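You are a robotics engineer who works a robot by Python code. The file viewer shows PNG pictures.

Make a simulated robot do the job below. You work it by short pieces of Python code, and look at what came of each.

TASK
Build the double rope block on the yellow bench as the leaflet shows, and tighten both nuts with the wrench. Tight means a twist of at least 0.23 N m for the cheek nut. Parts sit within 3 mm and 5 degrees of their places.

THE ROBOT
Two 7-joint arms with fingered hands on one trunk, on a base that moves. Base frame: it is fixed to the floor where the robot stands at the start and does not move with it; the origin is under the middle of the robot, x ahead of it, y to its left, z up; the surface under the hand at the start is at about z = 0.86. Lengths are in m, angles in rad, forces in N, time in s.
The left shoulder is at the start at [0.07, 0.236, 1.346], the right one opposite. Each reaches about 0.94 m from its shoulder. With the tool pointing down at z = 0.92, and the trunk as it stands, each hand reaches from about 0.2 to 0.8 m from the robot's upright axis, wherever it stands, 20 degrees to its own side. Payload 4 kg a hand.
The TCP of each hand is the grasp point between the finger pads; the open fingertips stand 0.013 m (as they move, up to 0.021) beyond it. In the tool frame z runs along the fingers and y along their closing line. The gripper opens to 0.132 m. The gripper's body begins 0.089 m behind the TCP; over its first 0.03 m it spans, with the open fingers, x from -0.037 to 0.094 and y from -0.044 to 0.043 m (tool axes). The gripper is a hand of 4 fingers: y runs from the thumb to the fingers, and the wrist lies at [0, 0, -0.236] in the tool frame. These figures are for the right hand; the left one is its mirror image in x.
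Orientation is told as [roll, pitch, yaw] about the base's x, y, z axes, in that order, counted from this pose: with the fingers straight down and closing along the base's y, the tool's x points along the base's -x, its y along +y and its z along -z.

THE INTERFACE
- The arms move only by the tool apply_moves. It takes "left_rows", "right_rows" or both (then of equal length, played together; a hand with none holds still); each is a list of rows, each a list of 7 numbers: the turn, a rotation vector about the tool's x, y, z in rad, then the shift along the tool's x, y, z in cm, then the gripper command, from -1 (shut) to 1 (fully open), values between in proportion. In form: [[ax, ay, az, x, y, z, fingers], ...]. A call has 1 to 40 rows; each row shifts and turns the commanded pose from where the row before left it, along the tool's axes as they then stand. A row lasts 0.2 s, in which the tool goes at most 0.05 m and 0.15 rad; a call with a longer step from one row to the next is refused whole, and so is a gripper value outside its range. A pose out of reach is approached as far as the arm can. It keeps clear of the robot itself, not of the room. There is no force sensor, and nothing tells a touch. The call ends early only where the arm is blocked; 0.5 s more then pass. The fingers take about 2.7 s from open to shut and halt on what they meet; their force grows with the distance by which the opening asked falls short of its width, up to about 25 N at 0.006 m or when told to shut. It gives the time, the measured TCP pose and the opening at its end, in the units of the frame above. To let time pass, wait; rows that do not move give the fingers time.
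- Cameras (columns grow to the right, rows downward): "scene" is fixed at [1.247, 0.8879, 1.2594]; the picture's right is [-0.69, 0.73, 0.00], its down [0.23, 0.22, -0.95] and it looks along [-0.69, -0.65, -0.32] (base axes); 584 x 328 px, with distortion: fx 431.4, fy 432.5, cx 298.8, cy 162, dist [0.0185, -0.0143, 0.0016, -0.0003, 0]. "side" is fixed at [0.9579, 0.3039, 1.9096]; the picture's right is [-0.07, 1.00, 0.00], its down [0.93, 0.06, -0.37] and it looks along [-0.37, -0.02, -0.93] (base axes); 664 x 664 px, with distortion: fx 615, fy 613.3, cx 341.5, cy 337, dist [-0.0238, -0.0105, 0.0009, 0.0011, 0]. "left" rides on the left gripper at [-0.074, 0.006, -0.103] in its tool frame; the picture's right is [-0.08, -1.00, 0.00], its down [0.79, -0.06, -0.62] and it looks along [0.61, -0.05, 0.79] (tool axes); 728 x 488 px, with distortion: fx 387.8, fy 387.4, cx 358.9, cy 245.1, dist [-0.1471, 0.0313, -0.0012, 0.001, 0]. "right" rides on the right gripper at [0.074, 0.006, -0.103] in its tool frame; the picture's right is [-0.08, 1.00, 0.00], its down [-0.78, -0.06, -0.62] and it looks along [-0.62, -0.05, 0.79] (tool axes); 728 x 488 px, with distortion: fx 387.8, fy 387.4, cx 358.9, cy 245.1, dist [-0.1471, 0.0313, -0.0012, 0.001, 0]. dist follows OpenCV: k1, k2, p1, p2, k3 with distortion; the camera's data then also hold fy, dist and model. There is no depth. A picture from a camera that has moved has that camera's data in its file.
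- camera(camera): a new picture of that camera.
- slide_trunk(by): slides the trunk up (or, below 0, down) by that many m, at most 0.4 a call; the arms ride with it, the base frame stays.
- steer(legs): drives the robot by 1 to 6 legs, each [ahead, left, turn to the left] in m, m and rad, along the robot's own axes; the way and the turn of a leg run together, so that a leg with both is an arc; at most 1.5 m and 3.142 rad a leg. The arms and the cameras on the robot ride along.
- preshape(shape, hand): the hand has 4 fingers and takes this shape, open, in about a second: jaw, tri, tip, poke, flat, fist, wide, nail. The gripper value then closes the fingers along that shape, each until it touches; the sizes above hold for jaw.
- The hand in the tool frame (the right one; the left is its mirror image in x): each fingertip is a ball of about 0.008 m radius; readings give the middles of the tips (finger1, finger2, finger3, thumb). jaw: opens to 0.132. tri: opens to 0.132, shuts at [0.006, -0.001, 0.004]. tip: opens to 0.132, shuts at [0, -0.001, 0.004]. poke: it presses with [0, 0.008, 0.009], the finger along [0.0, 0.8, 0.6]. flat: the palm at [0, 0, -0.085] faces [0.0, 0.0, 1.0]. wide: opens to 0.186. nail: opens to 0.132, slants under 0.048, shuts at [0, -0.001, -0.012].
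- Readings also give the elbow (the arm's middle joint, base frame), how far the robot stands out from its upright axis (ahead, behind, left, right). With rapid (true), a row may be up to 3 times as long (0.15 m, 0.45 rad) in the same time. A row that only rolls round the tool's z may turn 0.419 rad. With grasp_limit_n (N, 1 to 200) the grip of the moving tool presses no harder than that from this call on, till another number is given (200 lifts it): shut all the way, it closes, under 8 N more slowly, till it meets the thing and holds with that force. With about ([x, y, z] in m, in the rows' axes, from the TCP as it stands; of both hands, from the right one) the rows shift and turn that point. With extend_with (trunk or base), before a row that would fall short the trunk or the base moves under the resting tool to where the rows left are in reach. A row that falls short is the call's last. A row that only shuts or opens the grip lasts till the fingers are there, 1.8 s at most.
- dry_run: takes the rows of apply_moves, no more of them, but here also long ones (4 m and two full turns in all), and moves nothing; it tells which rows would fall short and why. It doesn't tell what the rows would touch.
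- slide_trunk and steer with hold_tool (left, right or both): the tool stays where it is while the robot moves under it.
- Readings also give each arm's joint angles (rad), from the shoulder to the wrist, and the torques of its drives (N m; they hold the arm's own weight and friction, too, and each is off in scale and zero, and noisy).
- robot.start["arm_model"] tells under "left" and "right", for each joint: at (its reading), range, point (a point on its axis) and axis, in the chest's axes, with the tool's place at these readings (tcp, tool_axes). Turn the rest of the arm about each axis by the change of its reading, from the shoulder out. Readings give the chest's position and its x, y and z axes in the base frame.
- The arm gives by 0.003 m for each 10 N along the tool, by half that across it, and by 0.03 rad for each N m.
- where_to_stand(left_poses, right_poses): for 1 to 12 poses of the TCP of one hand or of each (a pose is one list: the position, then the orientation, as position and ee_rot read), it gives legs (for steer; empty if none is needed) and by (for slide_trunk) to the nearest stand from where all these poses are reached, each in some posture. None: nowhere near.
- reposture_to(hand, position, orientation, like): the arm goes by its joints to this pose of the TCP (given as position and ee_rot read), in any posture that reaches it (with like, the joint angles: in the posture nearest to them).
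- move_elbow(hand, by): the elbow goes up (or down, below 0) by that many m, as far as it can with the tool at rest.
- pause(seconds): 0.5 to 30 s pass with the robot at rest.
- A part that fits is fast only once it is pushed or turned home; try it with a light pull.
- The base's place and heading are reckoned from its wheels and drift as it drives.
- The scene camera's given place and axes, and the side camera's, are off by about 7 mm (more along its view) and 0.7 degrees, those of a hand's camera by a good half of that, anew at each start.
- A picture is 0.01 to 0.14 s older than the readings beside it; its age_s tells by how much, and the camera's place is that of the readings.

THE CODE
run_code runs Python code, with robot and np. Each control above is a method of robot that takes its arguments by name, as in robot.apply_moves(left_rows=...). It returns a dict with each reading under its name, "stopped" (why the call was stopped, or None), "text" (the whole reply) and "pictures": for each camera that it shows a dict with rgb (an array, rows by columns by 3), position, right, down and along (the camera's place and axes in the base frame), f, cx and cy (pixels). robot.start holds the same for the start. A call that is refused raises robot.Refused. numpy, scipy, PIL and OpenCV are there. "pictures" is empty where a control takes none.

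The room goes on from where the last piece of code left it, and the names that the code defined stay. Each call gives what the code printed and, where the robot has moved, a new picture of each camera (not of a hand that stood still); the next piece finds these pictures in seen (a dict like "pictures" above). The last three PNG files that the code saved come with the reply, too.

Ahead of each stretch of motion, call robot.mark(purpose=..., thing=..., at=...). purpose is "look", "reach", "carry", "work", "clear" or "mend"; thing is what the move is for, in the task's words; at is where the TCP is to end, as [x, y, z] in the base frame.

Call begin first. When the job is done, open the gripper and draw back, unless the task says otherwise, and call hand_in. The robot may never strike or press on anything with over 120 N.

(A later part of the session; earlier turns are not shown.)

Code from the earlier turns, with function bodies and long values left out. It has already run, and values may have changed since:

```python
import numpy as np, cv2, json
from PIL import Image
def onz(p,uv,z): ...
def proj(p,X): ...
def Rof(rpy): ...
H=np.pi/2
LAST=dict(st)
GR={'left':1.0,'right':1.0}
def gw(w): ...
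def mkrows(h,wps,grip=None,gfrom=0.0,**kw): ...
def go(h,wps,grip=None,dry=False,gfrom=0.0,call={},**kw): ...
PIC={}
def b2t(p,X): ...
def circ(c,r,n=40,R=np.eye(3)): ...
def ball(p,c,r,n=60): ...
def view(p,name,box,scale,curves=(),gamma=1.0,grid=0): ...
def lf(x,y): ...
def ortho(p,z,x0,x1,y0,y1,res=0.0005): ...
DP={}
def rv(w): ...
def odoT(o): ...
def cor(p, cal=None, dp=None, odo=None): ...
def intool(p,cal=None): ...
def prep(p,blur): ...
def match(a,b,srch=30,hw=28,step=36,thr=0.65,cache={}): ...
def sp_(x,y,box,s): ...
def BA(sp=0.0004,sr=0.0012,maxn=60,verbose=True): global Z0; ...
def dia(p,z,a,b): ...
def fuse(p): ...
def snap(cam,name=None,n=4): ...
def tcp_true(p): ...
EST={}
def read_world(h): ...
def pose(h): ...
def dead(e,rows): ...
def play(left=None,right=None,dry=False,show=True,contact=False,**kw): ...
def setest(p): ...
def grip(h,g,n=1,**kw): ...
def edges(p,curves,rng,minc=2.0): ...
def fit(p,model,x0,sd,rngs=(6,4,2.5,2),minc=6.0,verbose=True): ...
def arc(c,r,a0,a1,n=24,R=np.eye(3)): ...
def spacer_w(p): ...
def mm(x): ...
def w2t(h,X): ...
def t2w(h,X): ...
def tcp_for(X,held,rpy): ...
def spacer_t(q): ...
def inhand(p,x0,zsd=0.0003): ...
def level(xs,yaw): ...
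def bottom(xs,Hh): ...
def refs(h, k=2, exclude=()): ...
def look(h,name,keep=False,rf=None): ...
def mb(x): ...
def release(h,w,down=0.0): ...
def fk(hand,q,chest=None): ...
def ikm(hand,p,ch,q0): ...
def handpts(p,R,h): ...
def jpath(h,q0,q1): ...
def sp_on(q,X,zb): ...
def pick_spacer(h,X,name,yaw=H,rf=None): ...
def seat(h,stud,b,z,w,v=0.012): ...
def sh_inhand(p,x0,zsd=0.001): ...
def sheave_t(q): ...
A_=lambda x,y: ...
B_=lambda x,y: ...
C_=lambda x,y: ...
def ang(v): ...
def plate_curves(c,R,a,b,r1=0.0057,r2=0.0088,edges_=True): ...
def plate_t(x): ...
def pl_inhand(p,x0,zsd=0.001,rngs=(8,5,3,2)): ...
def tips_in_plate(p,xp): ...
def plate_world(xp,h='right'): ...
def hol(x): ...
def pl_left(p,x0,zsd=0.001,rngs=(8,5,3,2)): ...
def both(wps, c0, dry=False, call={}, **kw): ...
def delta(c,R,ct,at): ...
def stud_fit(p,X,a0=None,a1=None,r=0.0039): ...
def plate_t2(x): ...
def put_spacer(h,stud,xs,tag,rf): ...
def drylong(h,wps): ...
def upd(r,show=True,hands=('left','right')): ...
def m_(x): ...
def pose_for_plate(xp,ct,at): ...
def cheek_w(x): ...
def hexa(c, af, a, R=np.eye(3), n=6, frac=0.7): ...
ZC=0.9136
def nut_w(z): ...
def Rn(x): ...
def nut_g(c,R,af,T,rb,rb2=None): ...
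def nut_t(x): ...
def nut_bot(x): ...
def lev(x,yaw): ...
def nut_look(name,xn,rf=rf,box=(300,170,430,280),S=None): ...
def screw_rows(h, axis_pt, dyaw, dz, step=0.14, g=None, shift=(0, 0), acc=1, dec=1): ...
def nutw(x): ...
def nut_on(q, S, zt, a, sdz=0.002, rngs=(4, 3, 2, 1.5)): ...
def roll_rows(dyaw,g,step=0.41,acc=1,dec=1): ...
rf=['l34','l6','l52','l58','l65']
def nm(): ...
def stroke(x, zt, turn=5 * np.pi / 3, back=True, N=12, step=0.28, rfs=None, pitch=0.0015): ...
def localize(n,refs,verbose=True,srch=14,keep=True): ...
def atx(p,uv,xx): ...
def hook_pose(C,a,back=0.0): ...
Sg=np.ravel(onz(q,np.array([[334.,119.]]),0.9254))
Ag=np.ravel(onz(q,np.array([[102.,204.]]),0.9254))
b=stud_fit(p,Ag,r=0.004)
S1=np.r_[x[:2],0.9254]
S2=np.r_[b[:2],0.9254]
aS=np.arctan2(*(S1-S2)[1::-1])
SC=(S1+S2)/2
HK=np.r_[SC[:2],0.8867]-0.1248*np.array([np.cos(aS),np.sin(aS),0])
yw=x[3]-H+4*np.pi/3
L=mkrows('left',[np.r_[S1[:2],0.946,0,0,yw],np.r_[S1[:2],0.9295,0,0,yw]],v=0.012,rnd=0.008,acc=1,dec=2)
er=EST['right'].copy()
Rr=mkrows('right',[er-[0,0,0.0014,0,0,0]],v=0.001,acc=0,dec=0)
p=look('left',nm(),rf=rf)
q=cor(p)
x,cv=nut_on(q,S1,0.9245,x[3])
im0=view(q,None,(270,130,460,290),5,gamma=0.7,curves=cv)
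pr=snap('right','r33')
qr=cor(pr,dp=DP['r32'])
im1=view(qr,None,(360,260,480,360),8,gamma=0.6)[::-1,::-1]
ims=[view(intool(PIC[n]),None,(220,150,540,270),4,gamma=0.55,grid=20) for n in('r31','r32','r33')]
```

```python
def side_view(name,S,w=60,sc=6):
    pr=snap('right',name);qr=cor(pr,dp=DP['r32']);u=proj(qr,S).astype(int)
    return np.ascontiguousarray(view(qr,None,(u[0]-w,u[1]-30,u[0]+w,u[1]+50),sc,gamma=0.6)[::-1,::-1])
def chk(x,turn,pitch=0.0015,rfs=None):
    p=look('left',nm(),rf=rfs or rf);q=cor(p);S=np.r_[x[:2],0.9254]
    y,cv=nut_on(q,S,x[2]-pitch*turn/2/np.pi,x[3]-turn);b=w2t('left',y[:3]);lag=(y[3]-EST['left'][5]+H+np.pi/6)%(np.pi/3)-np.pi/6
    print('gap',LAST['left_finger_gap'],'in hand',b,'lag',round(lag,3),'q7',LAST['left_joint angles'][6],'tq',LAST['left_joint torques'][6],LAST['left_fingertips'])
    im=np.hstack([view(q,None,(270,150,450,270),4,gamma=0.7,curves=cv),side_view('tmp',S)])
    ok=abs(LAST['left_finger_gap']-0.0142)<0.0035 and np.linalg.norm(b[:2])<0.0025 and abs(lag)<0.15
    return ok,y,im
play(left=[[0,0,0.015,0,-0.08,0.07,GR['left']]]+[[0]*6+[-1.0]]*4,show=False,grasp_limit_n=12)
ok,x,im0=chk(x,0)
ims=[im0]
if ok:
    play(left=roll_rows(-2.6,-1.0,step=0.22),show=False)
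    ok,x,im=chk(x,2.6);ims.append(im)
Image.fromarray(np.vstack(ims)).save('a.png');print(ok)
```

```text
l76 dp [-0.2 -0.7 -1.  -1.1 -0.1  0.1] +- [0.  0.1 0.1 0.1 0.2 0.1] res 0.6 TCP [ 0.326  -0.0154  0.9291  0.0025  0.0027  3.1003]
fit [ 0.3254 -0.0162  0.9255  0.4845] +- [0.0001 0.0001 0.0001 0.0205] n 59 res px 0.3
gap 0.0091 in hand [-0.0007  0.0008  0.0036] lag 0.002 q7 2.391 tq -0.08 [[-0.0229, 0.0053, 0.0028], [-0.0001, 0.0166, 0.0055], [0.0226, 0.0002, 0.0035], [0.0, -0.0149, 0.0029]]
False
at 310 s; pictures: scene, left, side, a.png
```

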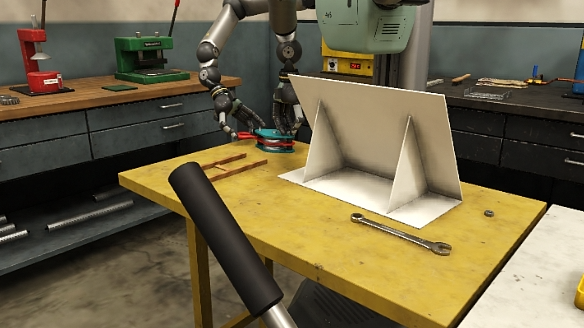

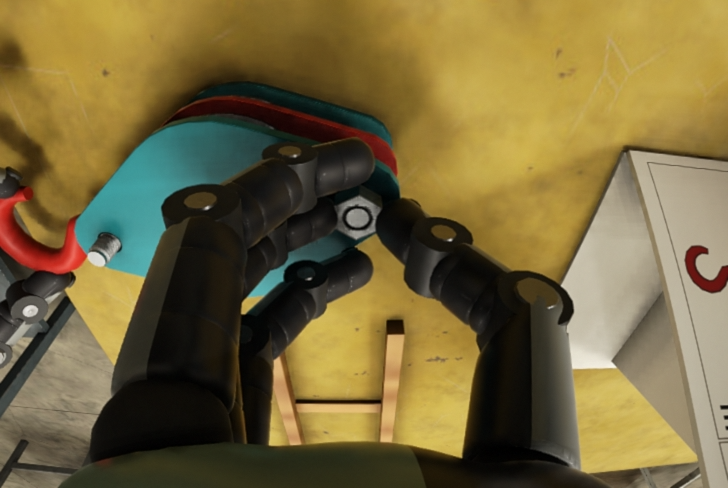

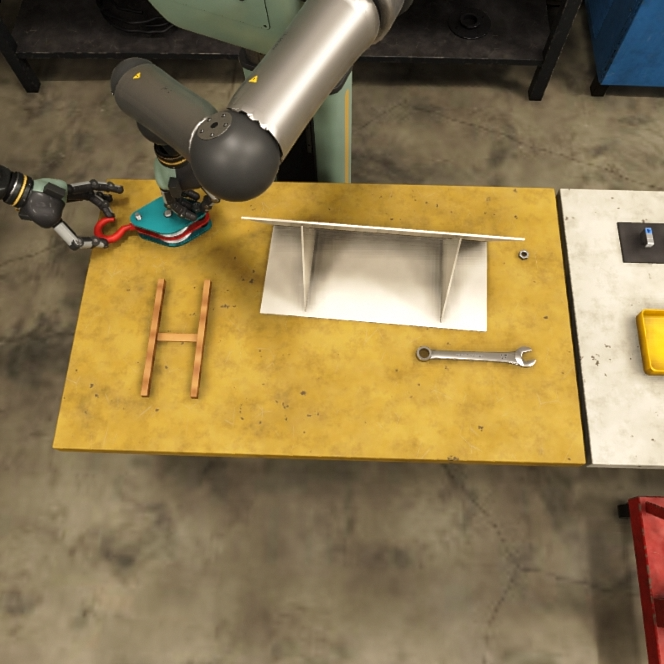

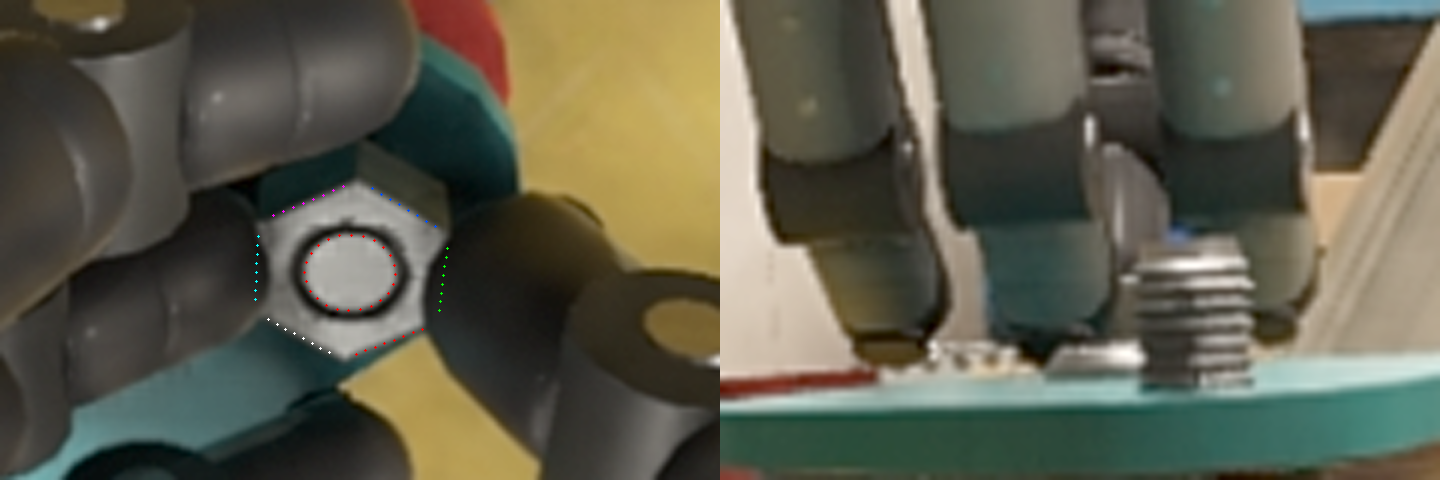

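```python
def chk(x,turn,pitch=0.0015,rfs=None):
    p=look('left',nm(),rf=rfs or rf);q=cor(p);S=np.r_[x[:2],0.9254]
    y,cv=nut_on(q,S,x[2]-pitch*turn/2/np.pi,x[3]-turn);b=w2t('left',y[:3]);lag=(y[3]-EST['left'][5]+H+np.pi/6)%(np.pi/3)-np.pi/6
    ft=np.array(LAST['left_fingertips']);g=ft[1,1]-ft[3,1]-0.017
    print('pinch',round(g,4),'in hand',b,'lag',round(lag,3),'q7',LAST['left_joint angles'][6],'tq',LAST['left_joint torques'][6],'Rgap',LAST['right_finger_gap'])
    im=np.hstack([view(q,None,(270,150,450,270),4,gamma=0.7,curves=cv),side_view('tmp',S)])
    ok=abs(g-0.0142)<0.0035 and np.linalg.norm(b[:2])<0.0025 and abs(lag)<0.15
    return ok,y,im
ims=[]
for k in range(2):
    play(left=roll_rows(-2.6,-1.0,step=0.22),show=False)
    ok,x,im=chk(x,2.6);ims.append(im)
    if not ok: break
Image.fromarray(np.vstack(ims)).save('a.png');print(ok)
```

```text
l77 dp [-1.   0.3  0.5 -1.1  0.   1.8] +- [0.3 0.2 0.1 0.9 1.3 0.4] res 0.62 TCP [ 0.3246 -0.0173  0.9297 -0.0055  0.0058  0.5037]
fit [ 0.3243 -0.0159  0.9255 -2.0735] +- [0.0001 0.0001 0.0002 0.0287] n 41 res px 0.24
pinch 0.0132 in hand [-0.0004  0.0013  0.0042] lag 0.041 q7 -0.147 tq -0.09 Rgap 0.0465
l78 dp [ 0.1 -0.8 -0.8  1.5  0.9  1.4] +- [0.1 0.1 0.1 0.5 0.3 0.2] res 0.61 TCP [ 0.3245 -0.0151  0.9293 -0.0023  0.002  -2.0969]
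fit [ 0.3257 -0.016   0.9242 -4.7575] +- [0.0001 0.0001 0.0002 0.037 ] n 49 res px 0.3
pinch 0.0132 in hand [-0.0002  0.0014  0.0051] lag -0.043 q7 -2.707 tq -0.12 Rgap 0.0465
True
at 315 s; pictures: scene, left, side, a.png
```

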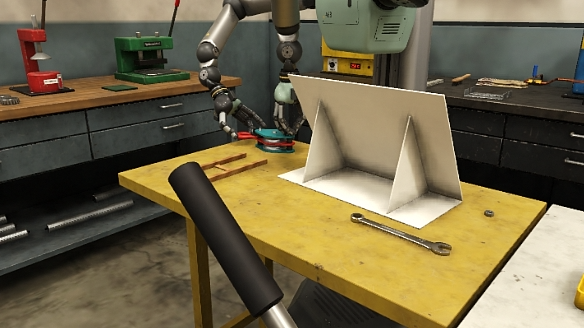

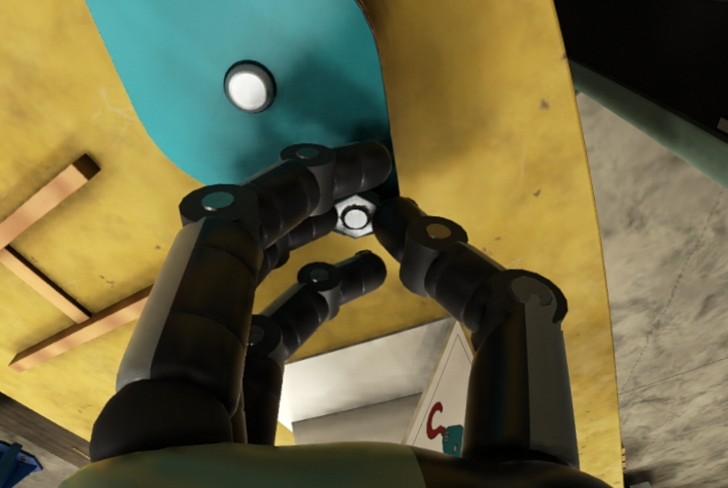

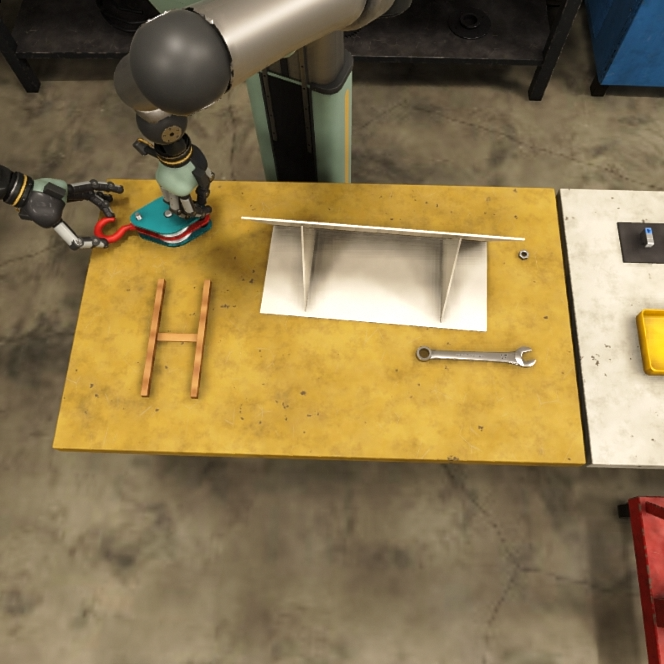

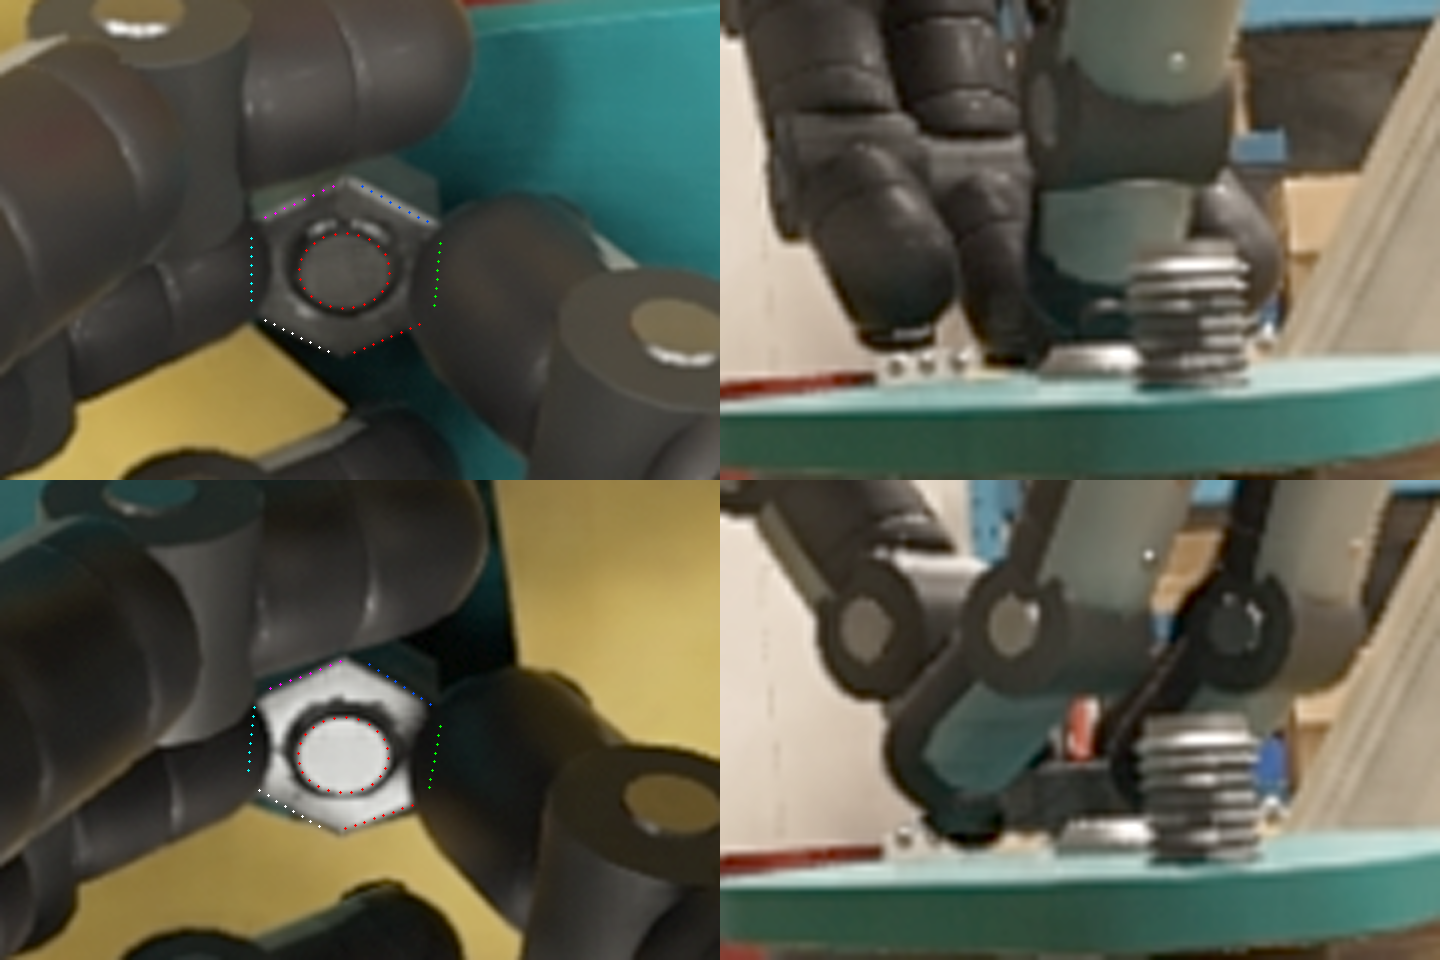

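```python
def windback(x,ang_=5*np.pi/3,rfs=None,w=0.029):
    e=EST['left'];da=(x[3]-e[5]+H+np.pi/6)%(np.pi/3)-np.pi/6
    play(left=[[0]*6+[gw(w)]]+roll_rows(ang_+0.5*da,gw(w)),show=False)
    p=look('left',nm(),rf=rfs or rf);q=cor(p)
    y,cv=nut_on(q,np.r_[x[:2],0.9254],x[2],x[3]);print('free',w2t('left',y[:3]))
    return y,np.hstack([view(q,None,(270,150,450,270),4,gamma=0.7,curves=cv),side_view('tmp',np.r_[x[:2],0.9254])])
def pinch(x,zt,N=12):
    e=EST['left'].copy();da=(x[3]-e[5]+H+np.pi/6)%(np.pi/3)-np.pi/6
    d=np.r_[0.55*(x[:2]-e[:2]),0.7*(zt-e[2])];dt=Rof(e[3:]).T@d*100
    play(left=[[0,0,float(-0.6*da),*map(float,dt),GR['left']]]+[[0]*6+[-1.0]]*3,show=False,grasp_limit_n=N)
x,im=windback(x);ims=[im]
pinch(x,0.9286)
for k in range(2):
    play(left=roll_rows(-2.618,-1.0,step=0.24),show=False)
    ok,x,im=chk(x,2.618);ims.append(im)
    if not ok: break
Image.fromarray(np.vstack(ims)).save('a.png');print(ok)
```

```text
l79 dp [-1.  -0.2 -0.6  0.5 -0.4  0.6] +- [0.  0.  0.1 0.1 0.2 0.1] res 0.6 TCP [ 0.3258 -0.0158  0.9293  0.0012  0.0021  3.1223]
fit [ 0.3255 -0.0156  0.9241 -4.6684] +- [0.0001 0.     0.0002 0.0219] n 76 res px 0.39
free [-0.0003 -0.0002  0.0051]
l80 dp [-0.2 -0.   0.1 -0.2 -0.4 -1.1] +- [0.3 0.2 0.1 0.7 1.2 0.3] res 0.5 TCP [ 0.3249 -0.0167  0.9309 -0.0067  0.0039  0.5358]
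fit [ 0.3255 -0.0147  0.9244 -7.3324] +- [0.0001 0.0001 0.0003 0.029 ] n 30 res px 0.24
pinch 0.0028 in hand [-0.0016  0.0014  0.0065] lag -0.014 q7 -0.115 tq -0.12 Rgap 0.0463
False
at 325 s; pictures: scene, left, side, a.png
```

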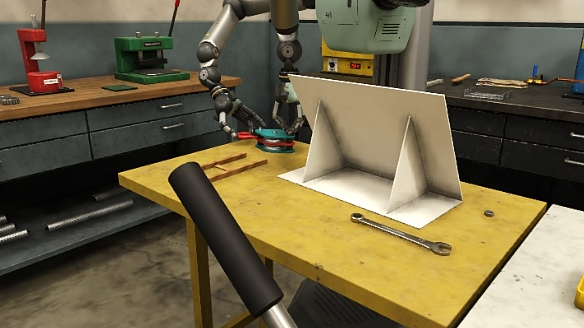

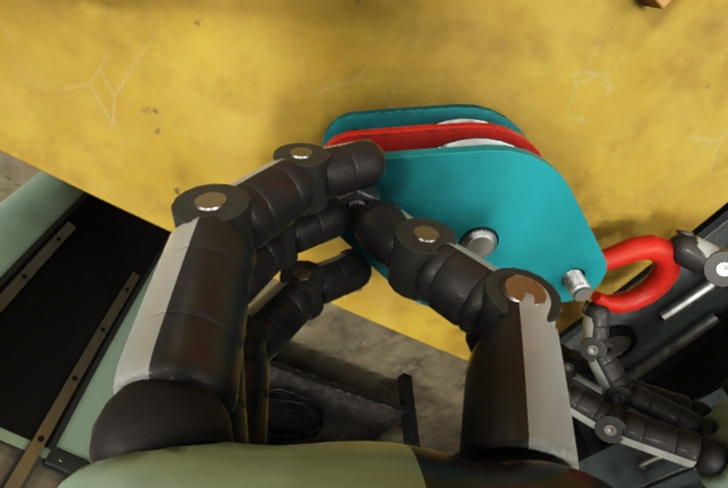

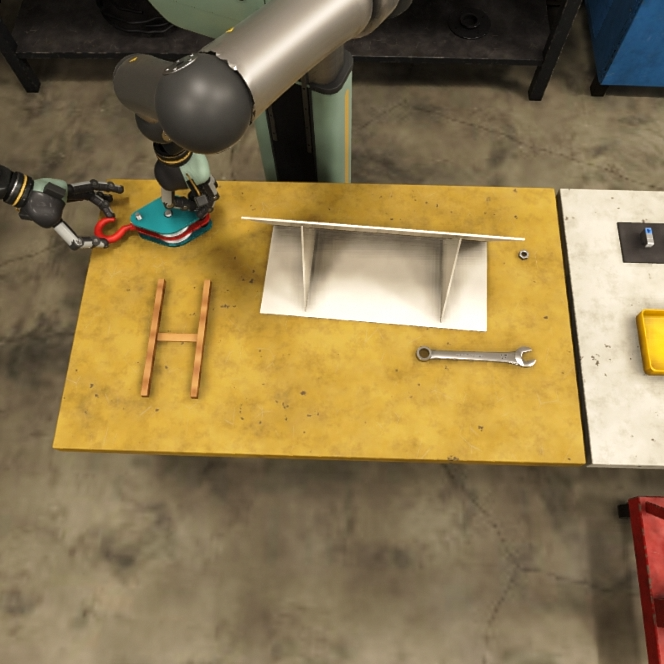

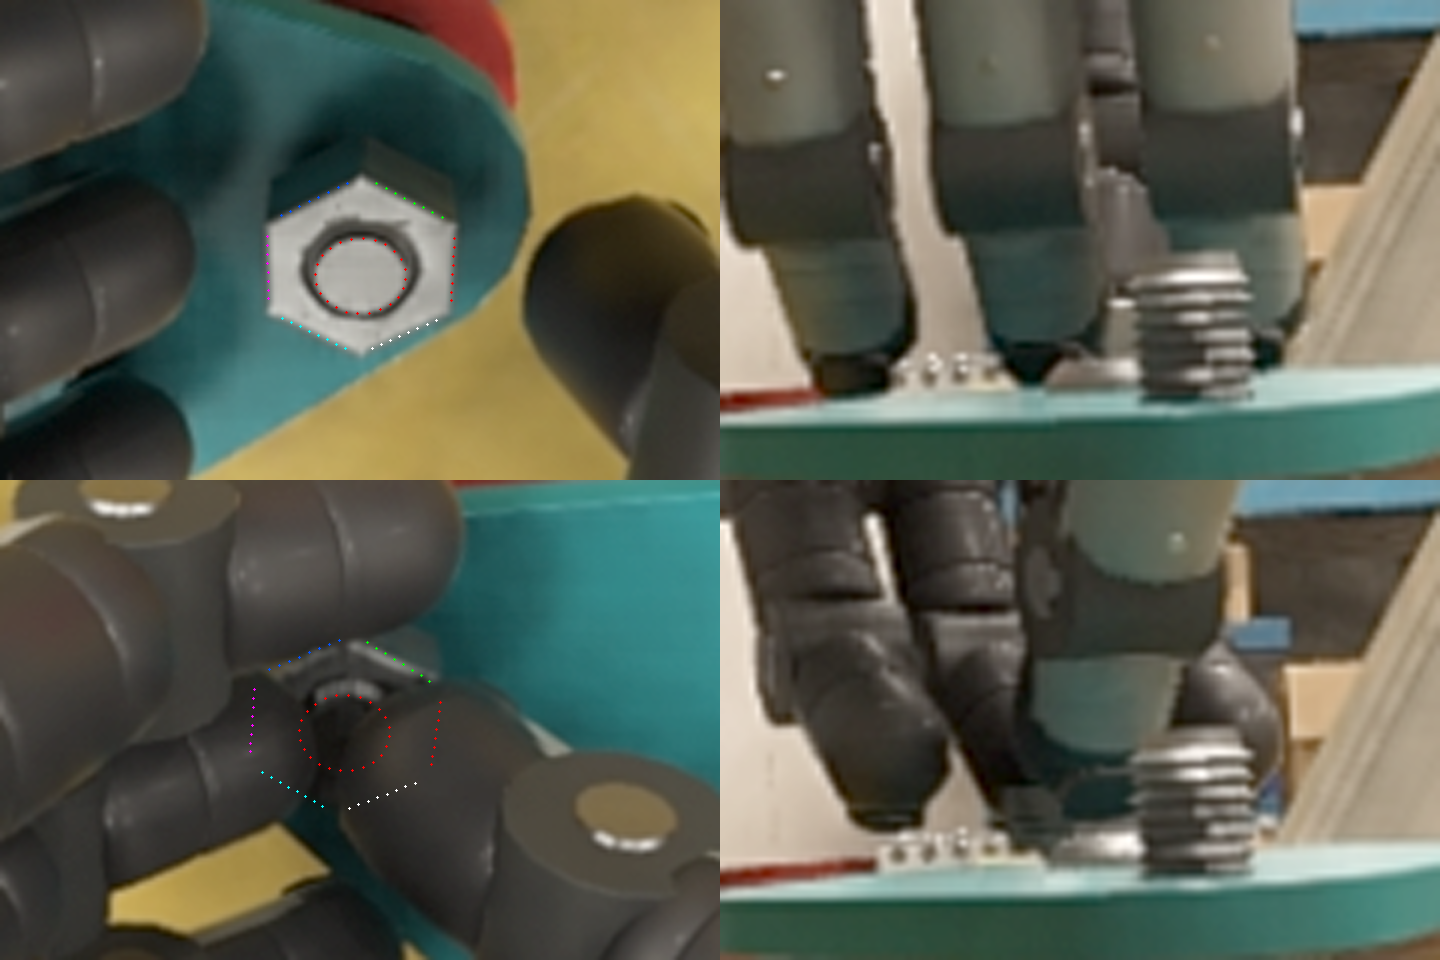

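```python
play(left=[[0]*6+[gw(0.026)]],show=False)
p=look('left',nm(),rf=rf);q=cor(p)
for a0 in (0,0.35,0.7):
    y,cv=nut_on(q,np.array([0.3255,-0.0156,0.9254]),0.9236,a0)
print(w2t('left',y[:3]),LAST['left_fingertips'],(y[3]-EST['left'][5]+H+np.pi/6)%(np.pi/3)-np.pi/6)
Image.fromarray(np.hstack([view(q,None,(270,150,450,270),4,gamma=0.7,curves=cv),side_view('tmp',np.r_[y[:2],0.9254])])).save('a.png')
```

```text
l81 dp [-0.  -0.3 -0.1 -0.3 -0.6 -0.3] +- [0.1 0.2 0.1 0.6 0.6 0.3] res 0.46 TCP [ 0.3252 -0.0157  0.9289 -0.0039  0.0029  0.5385]
fit [ 0.3256 -0.0152  0.9251  0.1245] +- [0.0001 0.0001 0.0001 0.0178] n 53 res px 0.16
fit [ 0.3256 -0.0152  0.9252  0.1353] +- [0.0001 0.0001 0.0001 0.0203] n 51 res px 0.24
fit [ 0.3256 -0.0154  0.9246  0.6849] +- [0.0001 0.0001 0.0002 0.0401] n 33 res px 0.33
[-0.0006  0.0001  0.0043] [[-0.0232, 0.0205, 0.0051], [0.0, 0.0206, 0.005], [0.0236, 0.0207, 0.0051], [-0.0003, -0.0231, 0.0046]] -0.37715588894559116
at 326 s; pictures: scene, left, side, a.png
```

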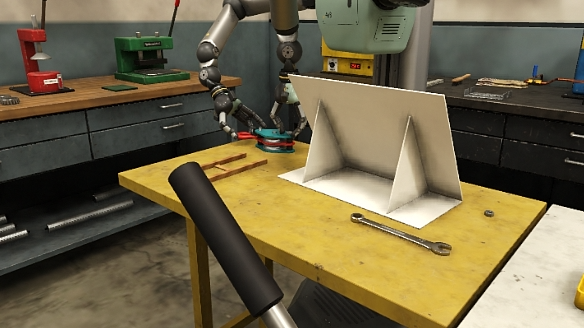

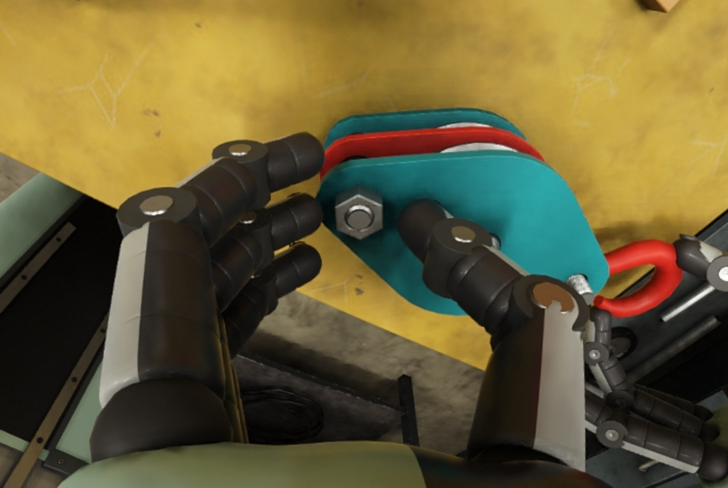

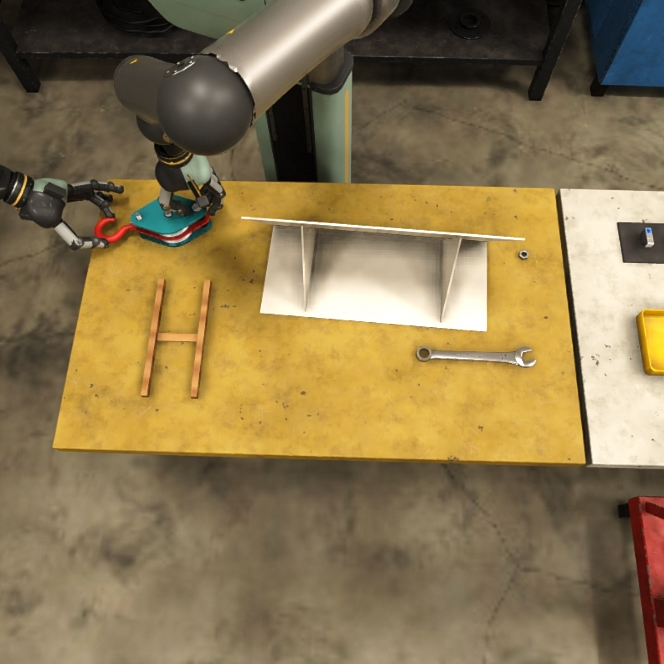

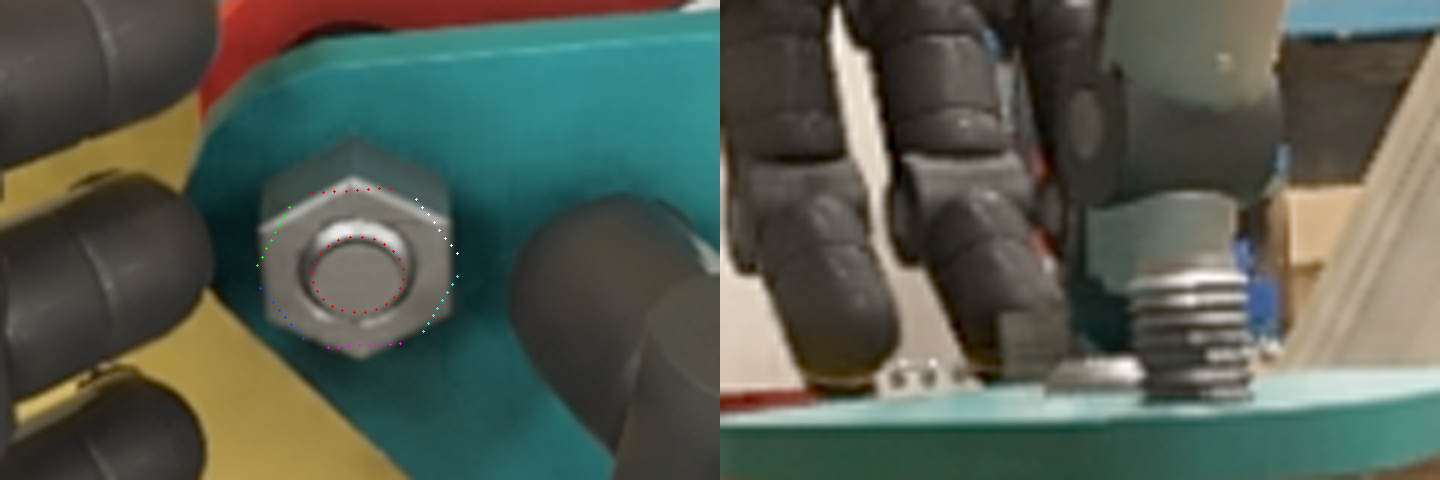

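```python
x=np.array([0.3256,-0.0153,0.9235,0.125])
pinch(x,0.9278,N=6)
ok,x1,im=chk(x,0);ims=[im]
play(left=roll_rows(-2.65,-1.0,step=0.2),show=False)
ok,x,im=chk(x,2.65);ims.append(im)
Image.fromarray(np.vstack(ims)).save('a.png');print(ok,LAST['left_fingertips'])
```

```text
l82 dp [ 0.5 -0.1 -0.4  0.5  0.2 -0.3] +- [0.2 0.1 0.1 0.7 0.8 0.3] res 0.5 TCP [ 0.3255 -0.0157  0.9284 -0.004   0.0012  0.6   ]
fit [ 0.3253 -0.0151  0.925   0.1509] +- [0.0001 0.0001 0.0002 0.0302] n 52 res px 0.4
pinch 0.0134 in hand [-0.0002  0.0006  0.0034] lag 0.074 q7 -0.056 tq -0.07 Rgap 0.0463
l83 dp [-0.3 -0.1 -0.2  1.   0.8  3.3] +- [0.1 0.1 0.1 0.5 0.2 0.2] res 0.72 TCP [ 0.3251 -0.0154  0.9302 -0.0029 -0.0032 -2.0502]
fit [ 0.3256 -0.0154  0.9231 -2.1515] +- [0.0001 0.0001 0.0002 0.0309] n 37 res px 0.26
pinch 0.0064 in hand [0.0002 0.0004 0.007 ] lag 0.422 q7 -2.676 tq -0.13 Rgap 0.0455
False [[-0.023, 0.005, 0.0036], [0.0005, 0.0146, 0.0059], [0.0228, 0.0045, 0.004], [-0.0001, -0.0088, 0.001]]
at 331 s; pictures: scene, left, side, a.png
```

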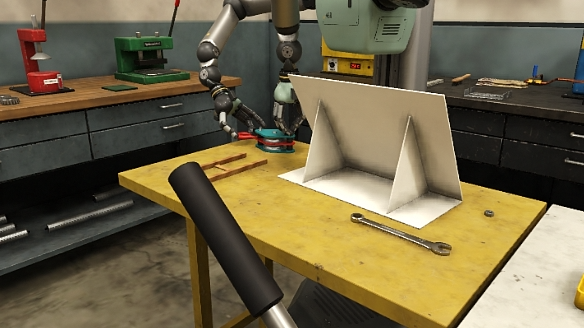

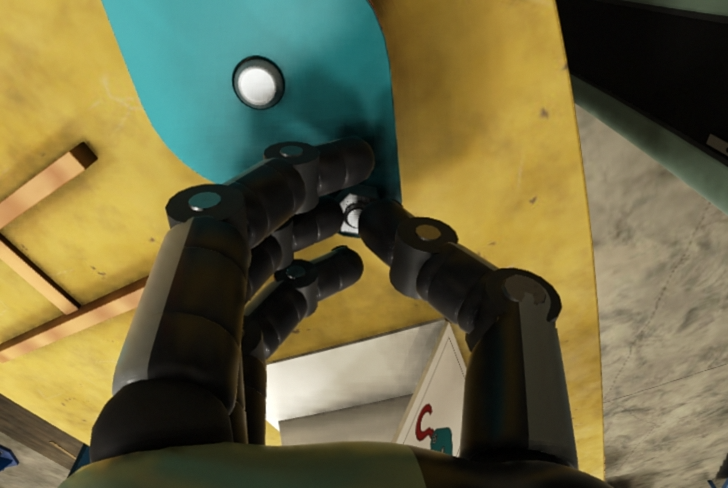

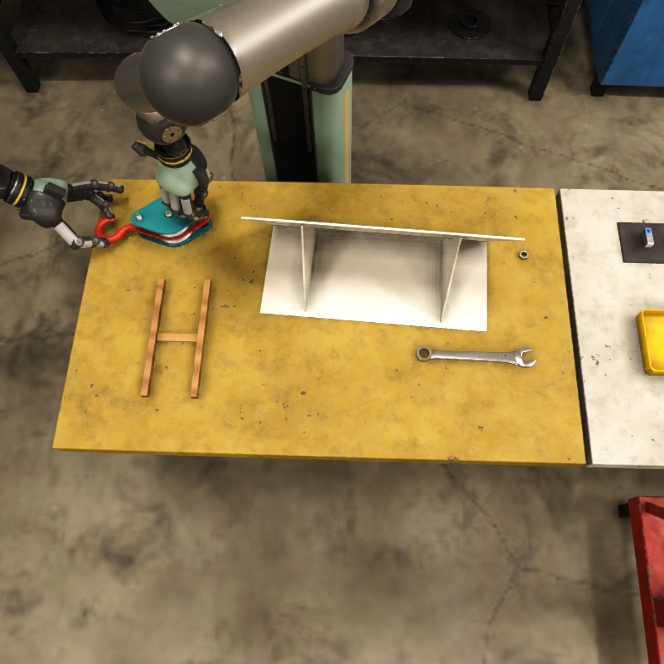

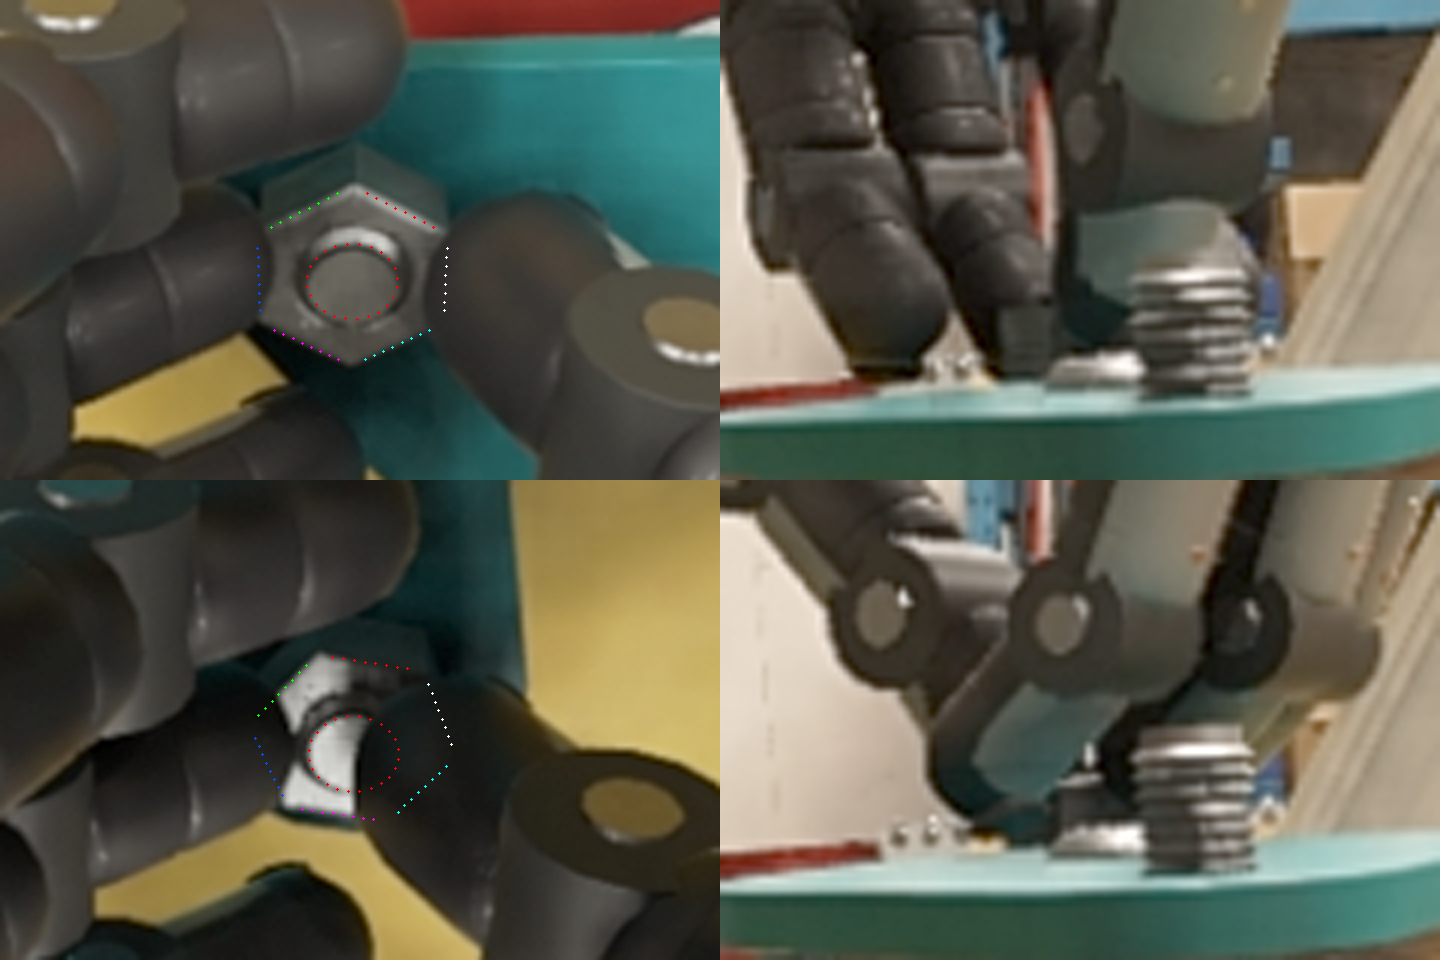

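```python
robot.mark(purpose='mend',thing='cheek nut',at=[0.3255,-0.0154,0.9115])
play(left=[[0]*6+[gw(0.035)],[0,0,0,0,0,-0.45,gw(0.06)],[0,0,0,0,0,-0.45,gw(0.06)]],show=False)
upd(robot.preshape(shape='nail',hand='left'),hands=('left',));GR['left']=1.0
p=look('left',nm(),rf=rf);q=cor(p)
x,cv=nut_on(q,np.array([0.3255,-0.0154,0.9254]),0.9231,-2.15)
ims=[np.hstack([view(q,None,(270,150,450,270),4,gamma=0.7,curves=cv),side_view('tmp',np.r_[x[:2],0.9254])])]
cands=[x[3]-H+k*np.pi/3 for k in range(-10,20)];yw=max(c_ for c_ in cands if c_<2.6);print(yw)
play(left=roll_rows(yw-EST['left'][5],gw(0.027)))
p=look('left',nm(),rf=rf);q=cor(p)
x,cv=nut_on(q,np.r_[x[:2],0.9254],x[2],x[3]);print(w2t('left',x[:3]),LAST['left_fingertips'])
ims.append(np.hstack([view(q,None,(270,150,450,270),4,gamma=0.7,curves=cv),side_view('tmp',np.r_[x[:2],0.9254])]))
Image.fromarray(np.vstack(ims)).save('a.png')
```

```text
left [0.3262, -0.0162, 0.9376] [0.0, -0.005, -2.049] gap 0.1309 q [1.899, -0.14, -2.169, 2.183, -0.859, -0.073, -2.66] clr 0.098
t 334.5 chest z 1.3436
l84 dp [-0.4  0.  -0.8  2.1 -0.7  2.7] +- [0.1 0.1 0.1 0.4 0.2 0.2] res 0.6 TCP [ 0.3258 -0.0149  0.9373  0.0007 -0.0034 -2.044 ]
fit [ 0.3253 -0.0153  0.9228 -2.1627] +- [0.0001 0.0001 0.0002 0.02  ] n 62 res px 0.27
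2.5497358843848774
left [0.3262, -0.0161, 0.938] [-0.001, 0.001, 2.545] gap 0.0263 q [1.644, -0.003, -1.958, 2.159, -1.204, -0.154, 1.859] clr 0.098
t 337.6 chest z 1.3434
 read-plan [ 1.2 -0.5  0.7 -4.3 -0.1 -2.1]
l85 dp [-0.6  0.5 -0.1 -0.7  0.2  1.6] +- [0.  0.  0.  0.1 0.1 0.1] res 0.51 TCP [ 0.3258 -0.0146  0.9378  0.0004  0.002   2.5501]
fit [ 0.3254 -0.0155  0.9226 -2.1874] +- [0.0001 0.0001 0.0002 0.022 ] n 50 res px 0.27
[0.0002 0.0009 0.0152] [[-0.0228, 0.1, -0.0102], [-0.0001, 0.0207, -0.0118], [0.0225, 0.1001, -0.0098], [0.0001, -0.0231, -0.0115]]
at 338 s; pictures: scene, left, side, a.png
```

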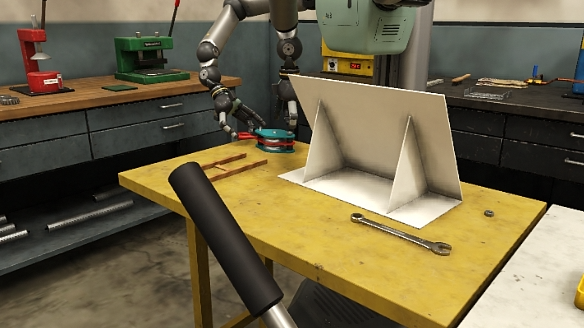

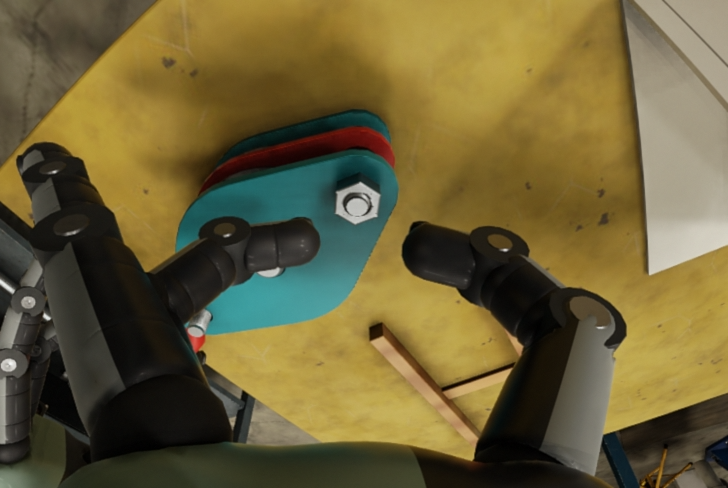

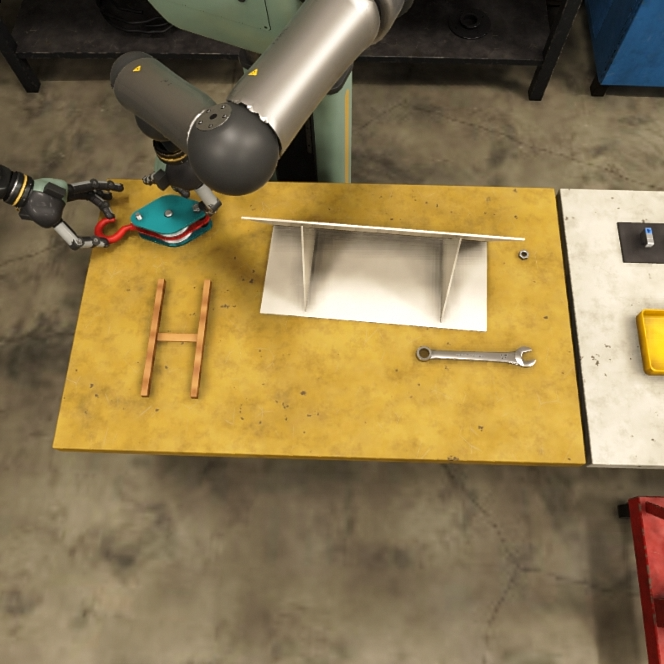

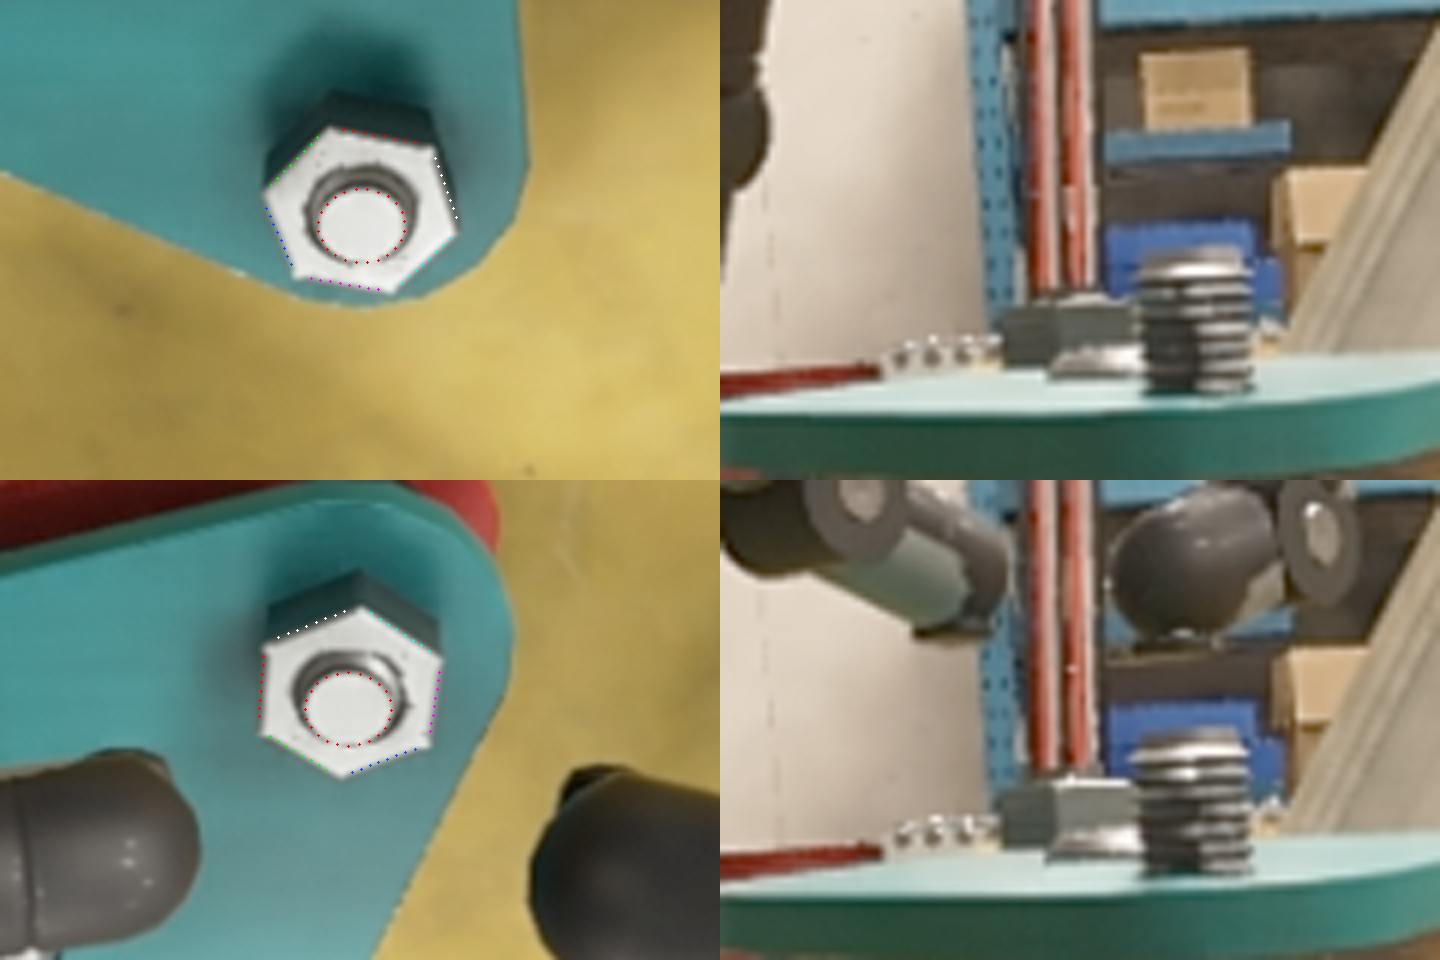

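```python
robot.mark(purpose='work',thing='cheek nut',at=[0.3254,-0.0155,0.9112])
e=EST['left'].copy()
go('left',[np.r_[e[:2]+0.7*(x[:2]-e[:2]),0.9118,0,0,e[5]-0.015]],v=0.01,acc=1,dec=2,call=dict(show=False))
p=look('left',nm(),rf=rf);q=cor(p)
x,cv=nut_on(q,np.r_[x[:2],0.9254],x[2],x[3],sdz=0.0003);print(w2t('left',x[:3]))
ims=[np.hstack([view(q,None,(270,170,450,290),4,gamma=0.7,curves=cv),side_view('tmp',np.r_[x[:2],0.9254])])]
def chk(x,turn,pitch=0.0015,rfs=None,sdz=0.0004):
    p=look('left',nm(),rf=rfs or rf);q=cor(p);S=np.r_[x[:2],0.9254]
    y,cv=nut_on(q,S,max(0.9214,x[2]-pitch*turn/2/np.pi),x[3]-turn,sdz=sdz);b=w2t('left',y[:3]);lag=(y[3]-EST['left'][5]+H+np.pi/6)%(np.pi/3)-np.pi/6
    ft=np.array(LAST['left_fingertips']);g=ft[1,1]-ft[3,1]-0.017
    print('pinch',round(g,4),'in hand',b,'lag',round(lag,3),'q7',LAST['left_joint angles'][6],'tq',LAST['left_joint torques'][6],'Rgap',LAST['right_finger_gap'])
    im=np.hstack([view(q,None,(270,170,450,290),4,gamma=0.7,curves=cv),side_view('tmp',S)])
    ok=abs(g-0.0125)<0.004 and np.linalg.norm(b[:2])<0.003 and abs(lag)<0.13
    return ok,y,im
pinch(x,0.9110,N=8)
ok,x,im=chk(x,0);ims.append(im)
if ok:
    play(left=roll_rows(-2.6,-1.0,step=0.2),show=False)
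    ok,x,im=chk(x,2.6);ims.append(im)
Image.fromarray(np.vstack(ims)).save('a.png');print(ok,LAST['left_fingertips'])
```

```text
l86 dp [-0.3 -0.3 -0.2  0.6  0.3  0.1] +- [0.  0.  0.  0.1 0.1 0.1] res 0.51 TCP [ 0.3251 -0.0157  0.9112 -0.0016 -0.0012  2.53  ]
fit [ 0.3254 -0.0154  0.9227 -2.1983] +- [0.0001 0.0001 0.0001 0.0221] n 55 res px 0.31
[ 0.     -0.0004 -0.0115]
l87 dp [-0.2  0.5 -0.6  0.6  0.8  0.1] +- [0.  0.  0.  0.1 0.1 0.1] res 0.5 TCP [ 0.3249 -0.0163  0.9109 -0.0009  0.0061  2.5204]
fit [ 0.3254 -0.0153  0.9228 -2.1879] +- [0.0001 0.0001 0.0001 0.0198] n 49 res px 0.12
pinch 0.014 in hand [-0.0002 -0.0011 -0.012 ] lag 0.004 q7 1.798 tq -0.03 Rgap 0.046
l88 dp [ 0.3  0.5 -0.7 -0.2  1.4  0.7] +- [0.3 0.2 0.3 0.8 1.5 0.7] res 0.78 TCP [ 0.3253 -0.0145  0.9112 -0.0011 -0.0022 -0.0859]
fit [ 0.3253 -0.0152  0.9221 -4.7743] +- [0.0001 0.0001 0.0002 0.0229] n 38 res px 0.27
pinch 0.014 in hand [-0.     -0.0007 -0.0109] lag 0.024 q7 -0.747 tq -0.11 Rgap 0.046
True [[-0.0235, 0.0867, 0.0002], [-0.0001, 0.0137, -0.0114], [0.0229, 0.0872, -0.0002], [0.0, -0.0173, -0.0137]]
at 343 s; pictures: scene, left, side, a.png
```

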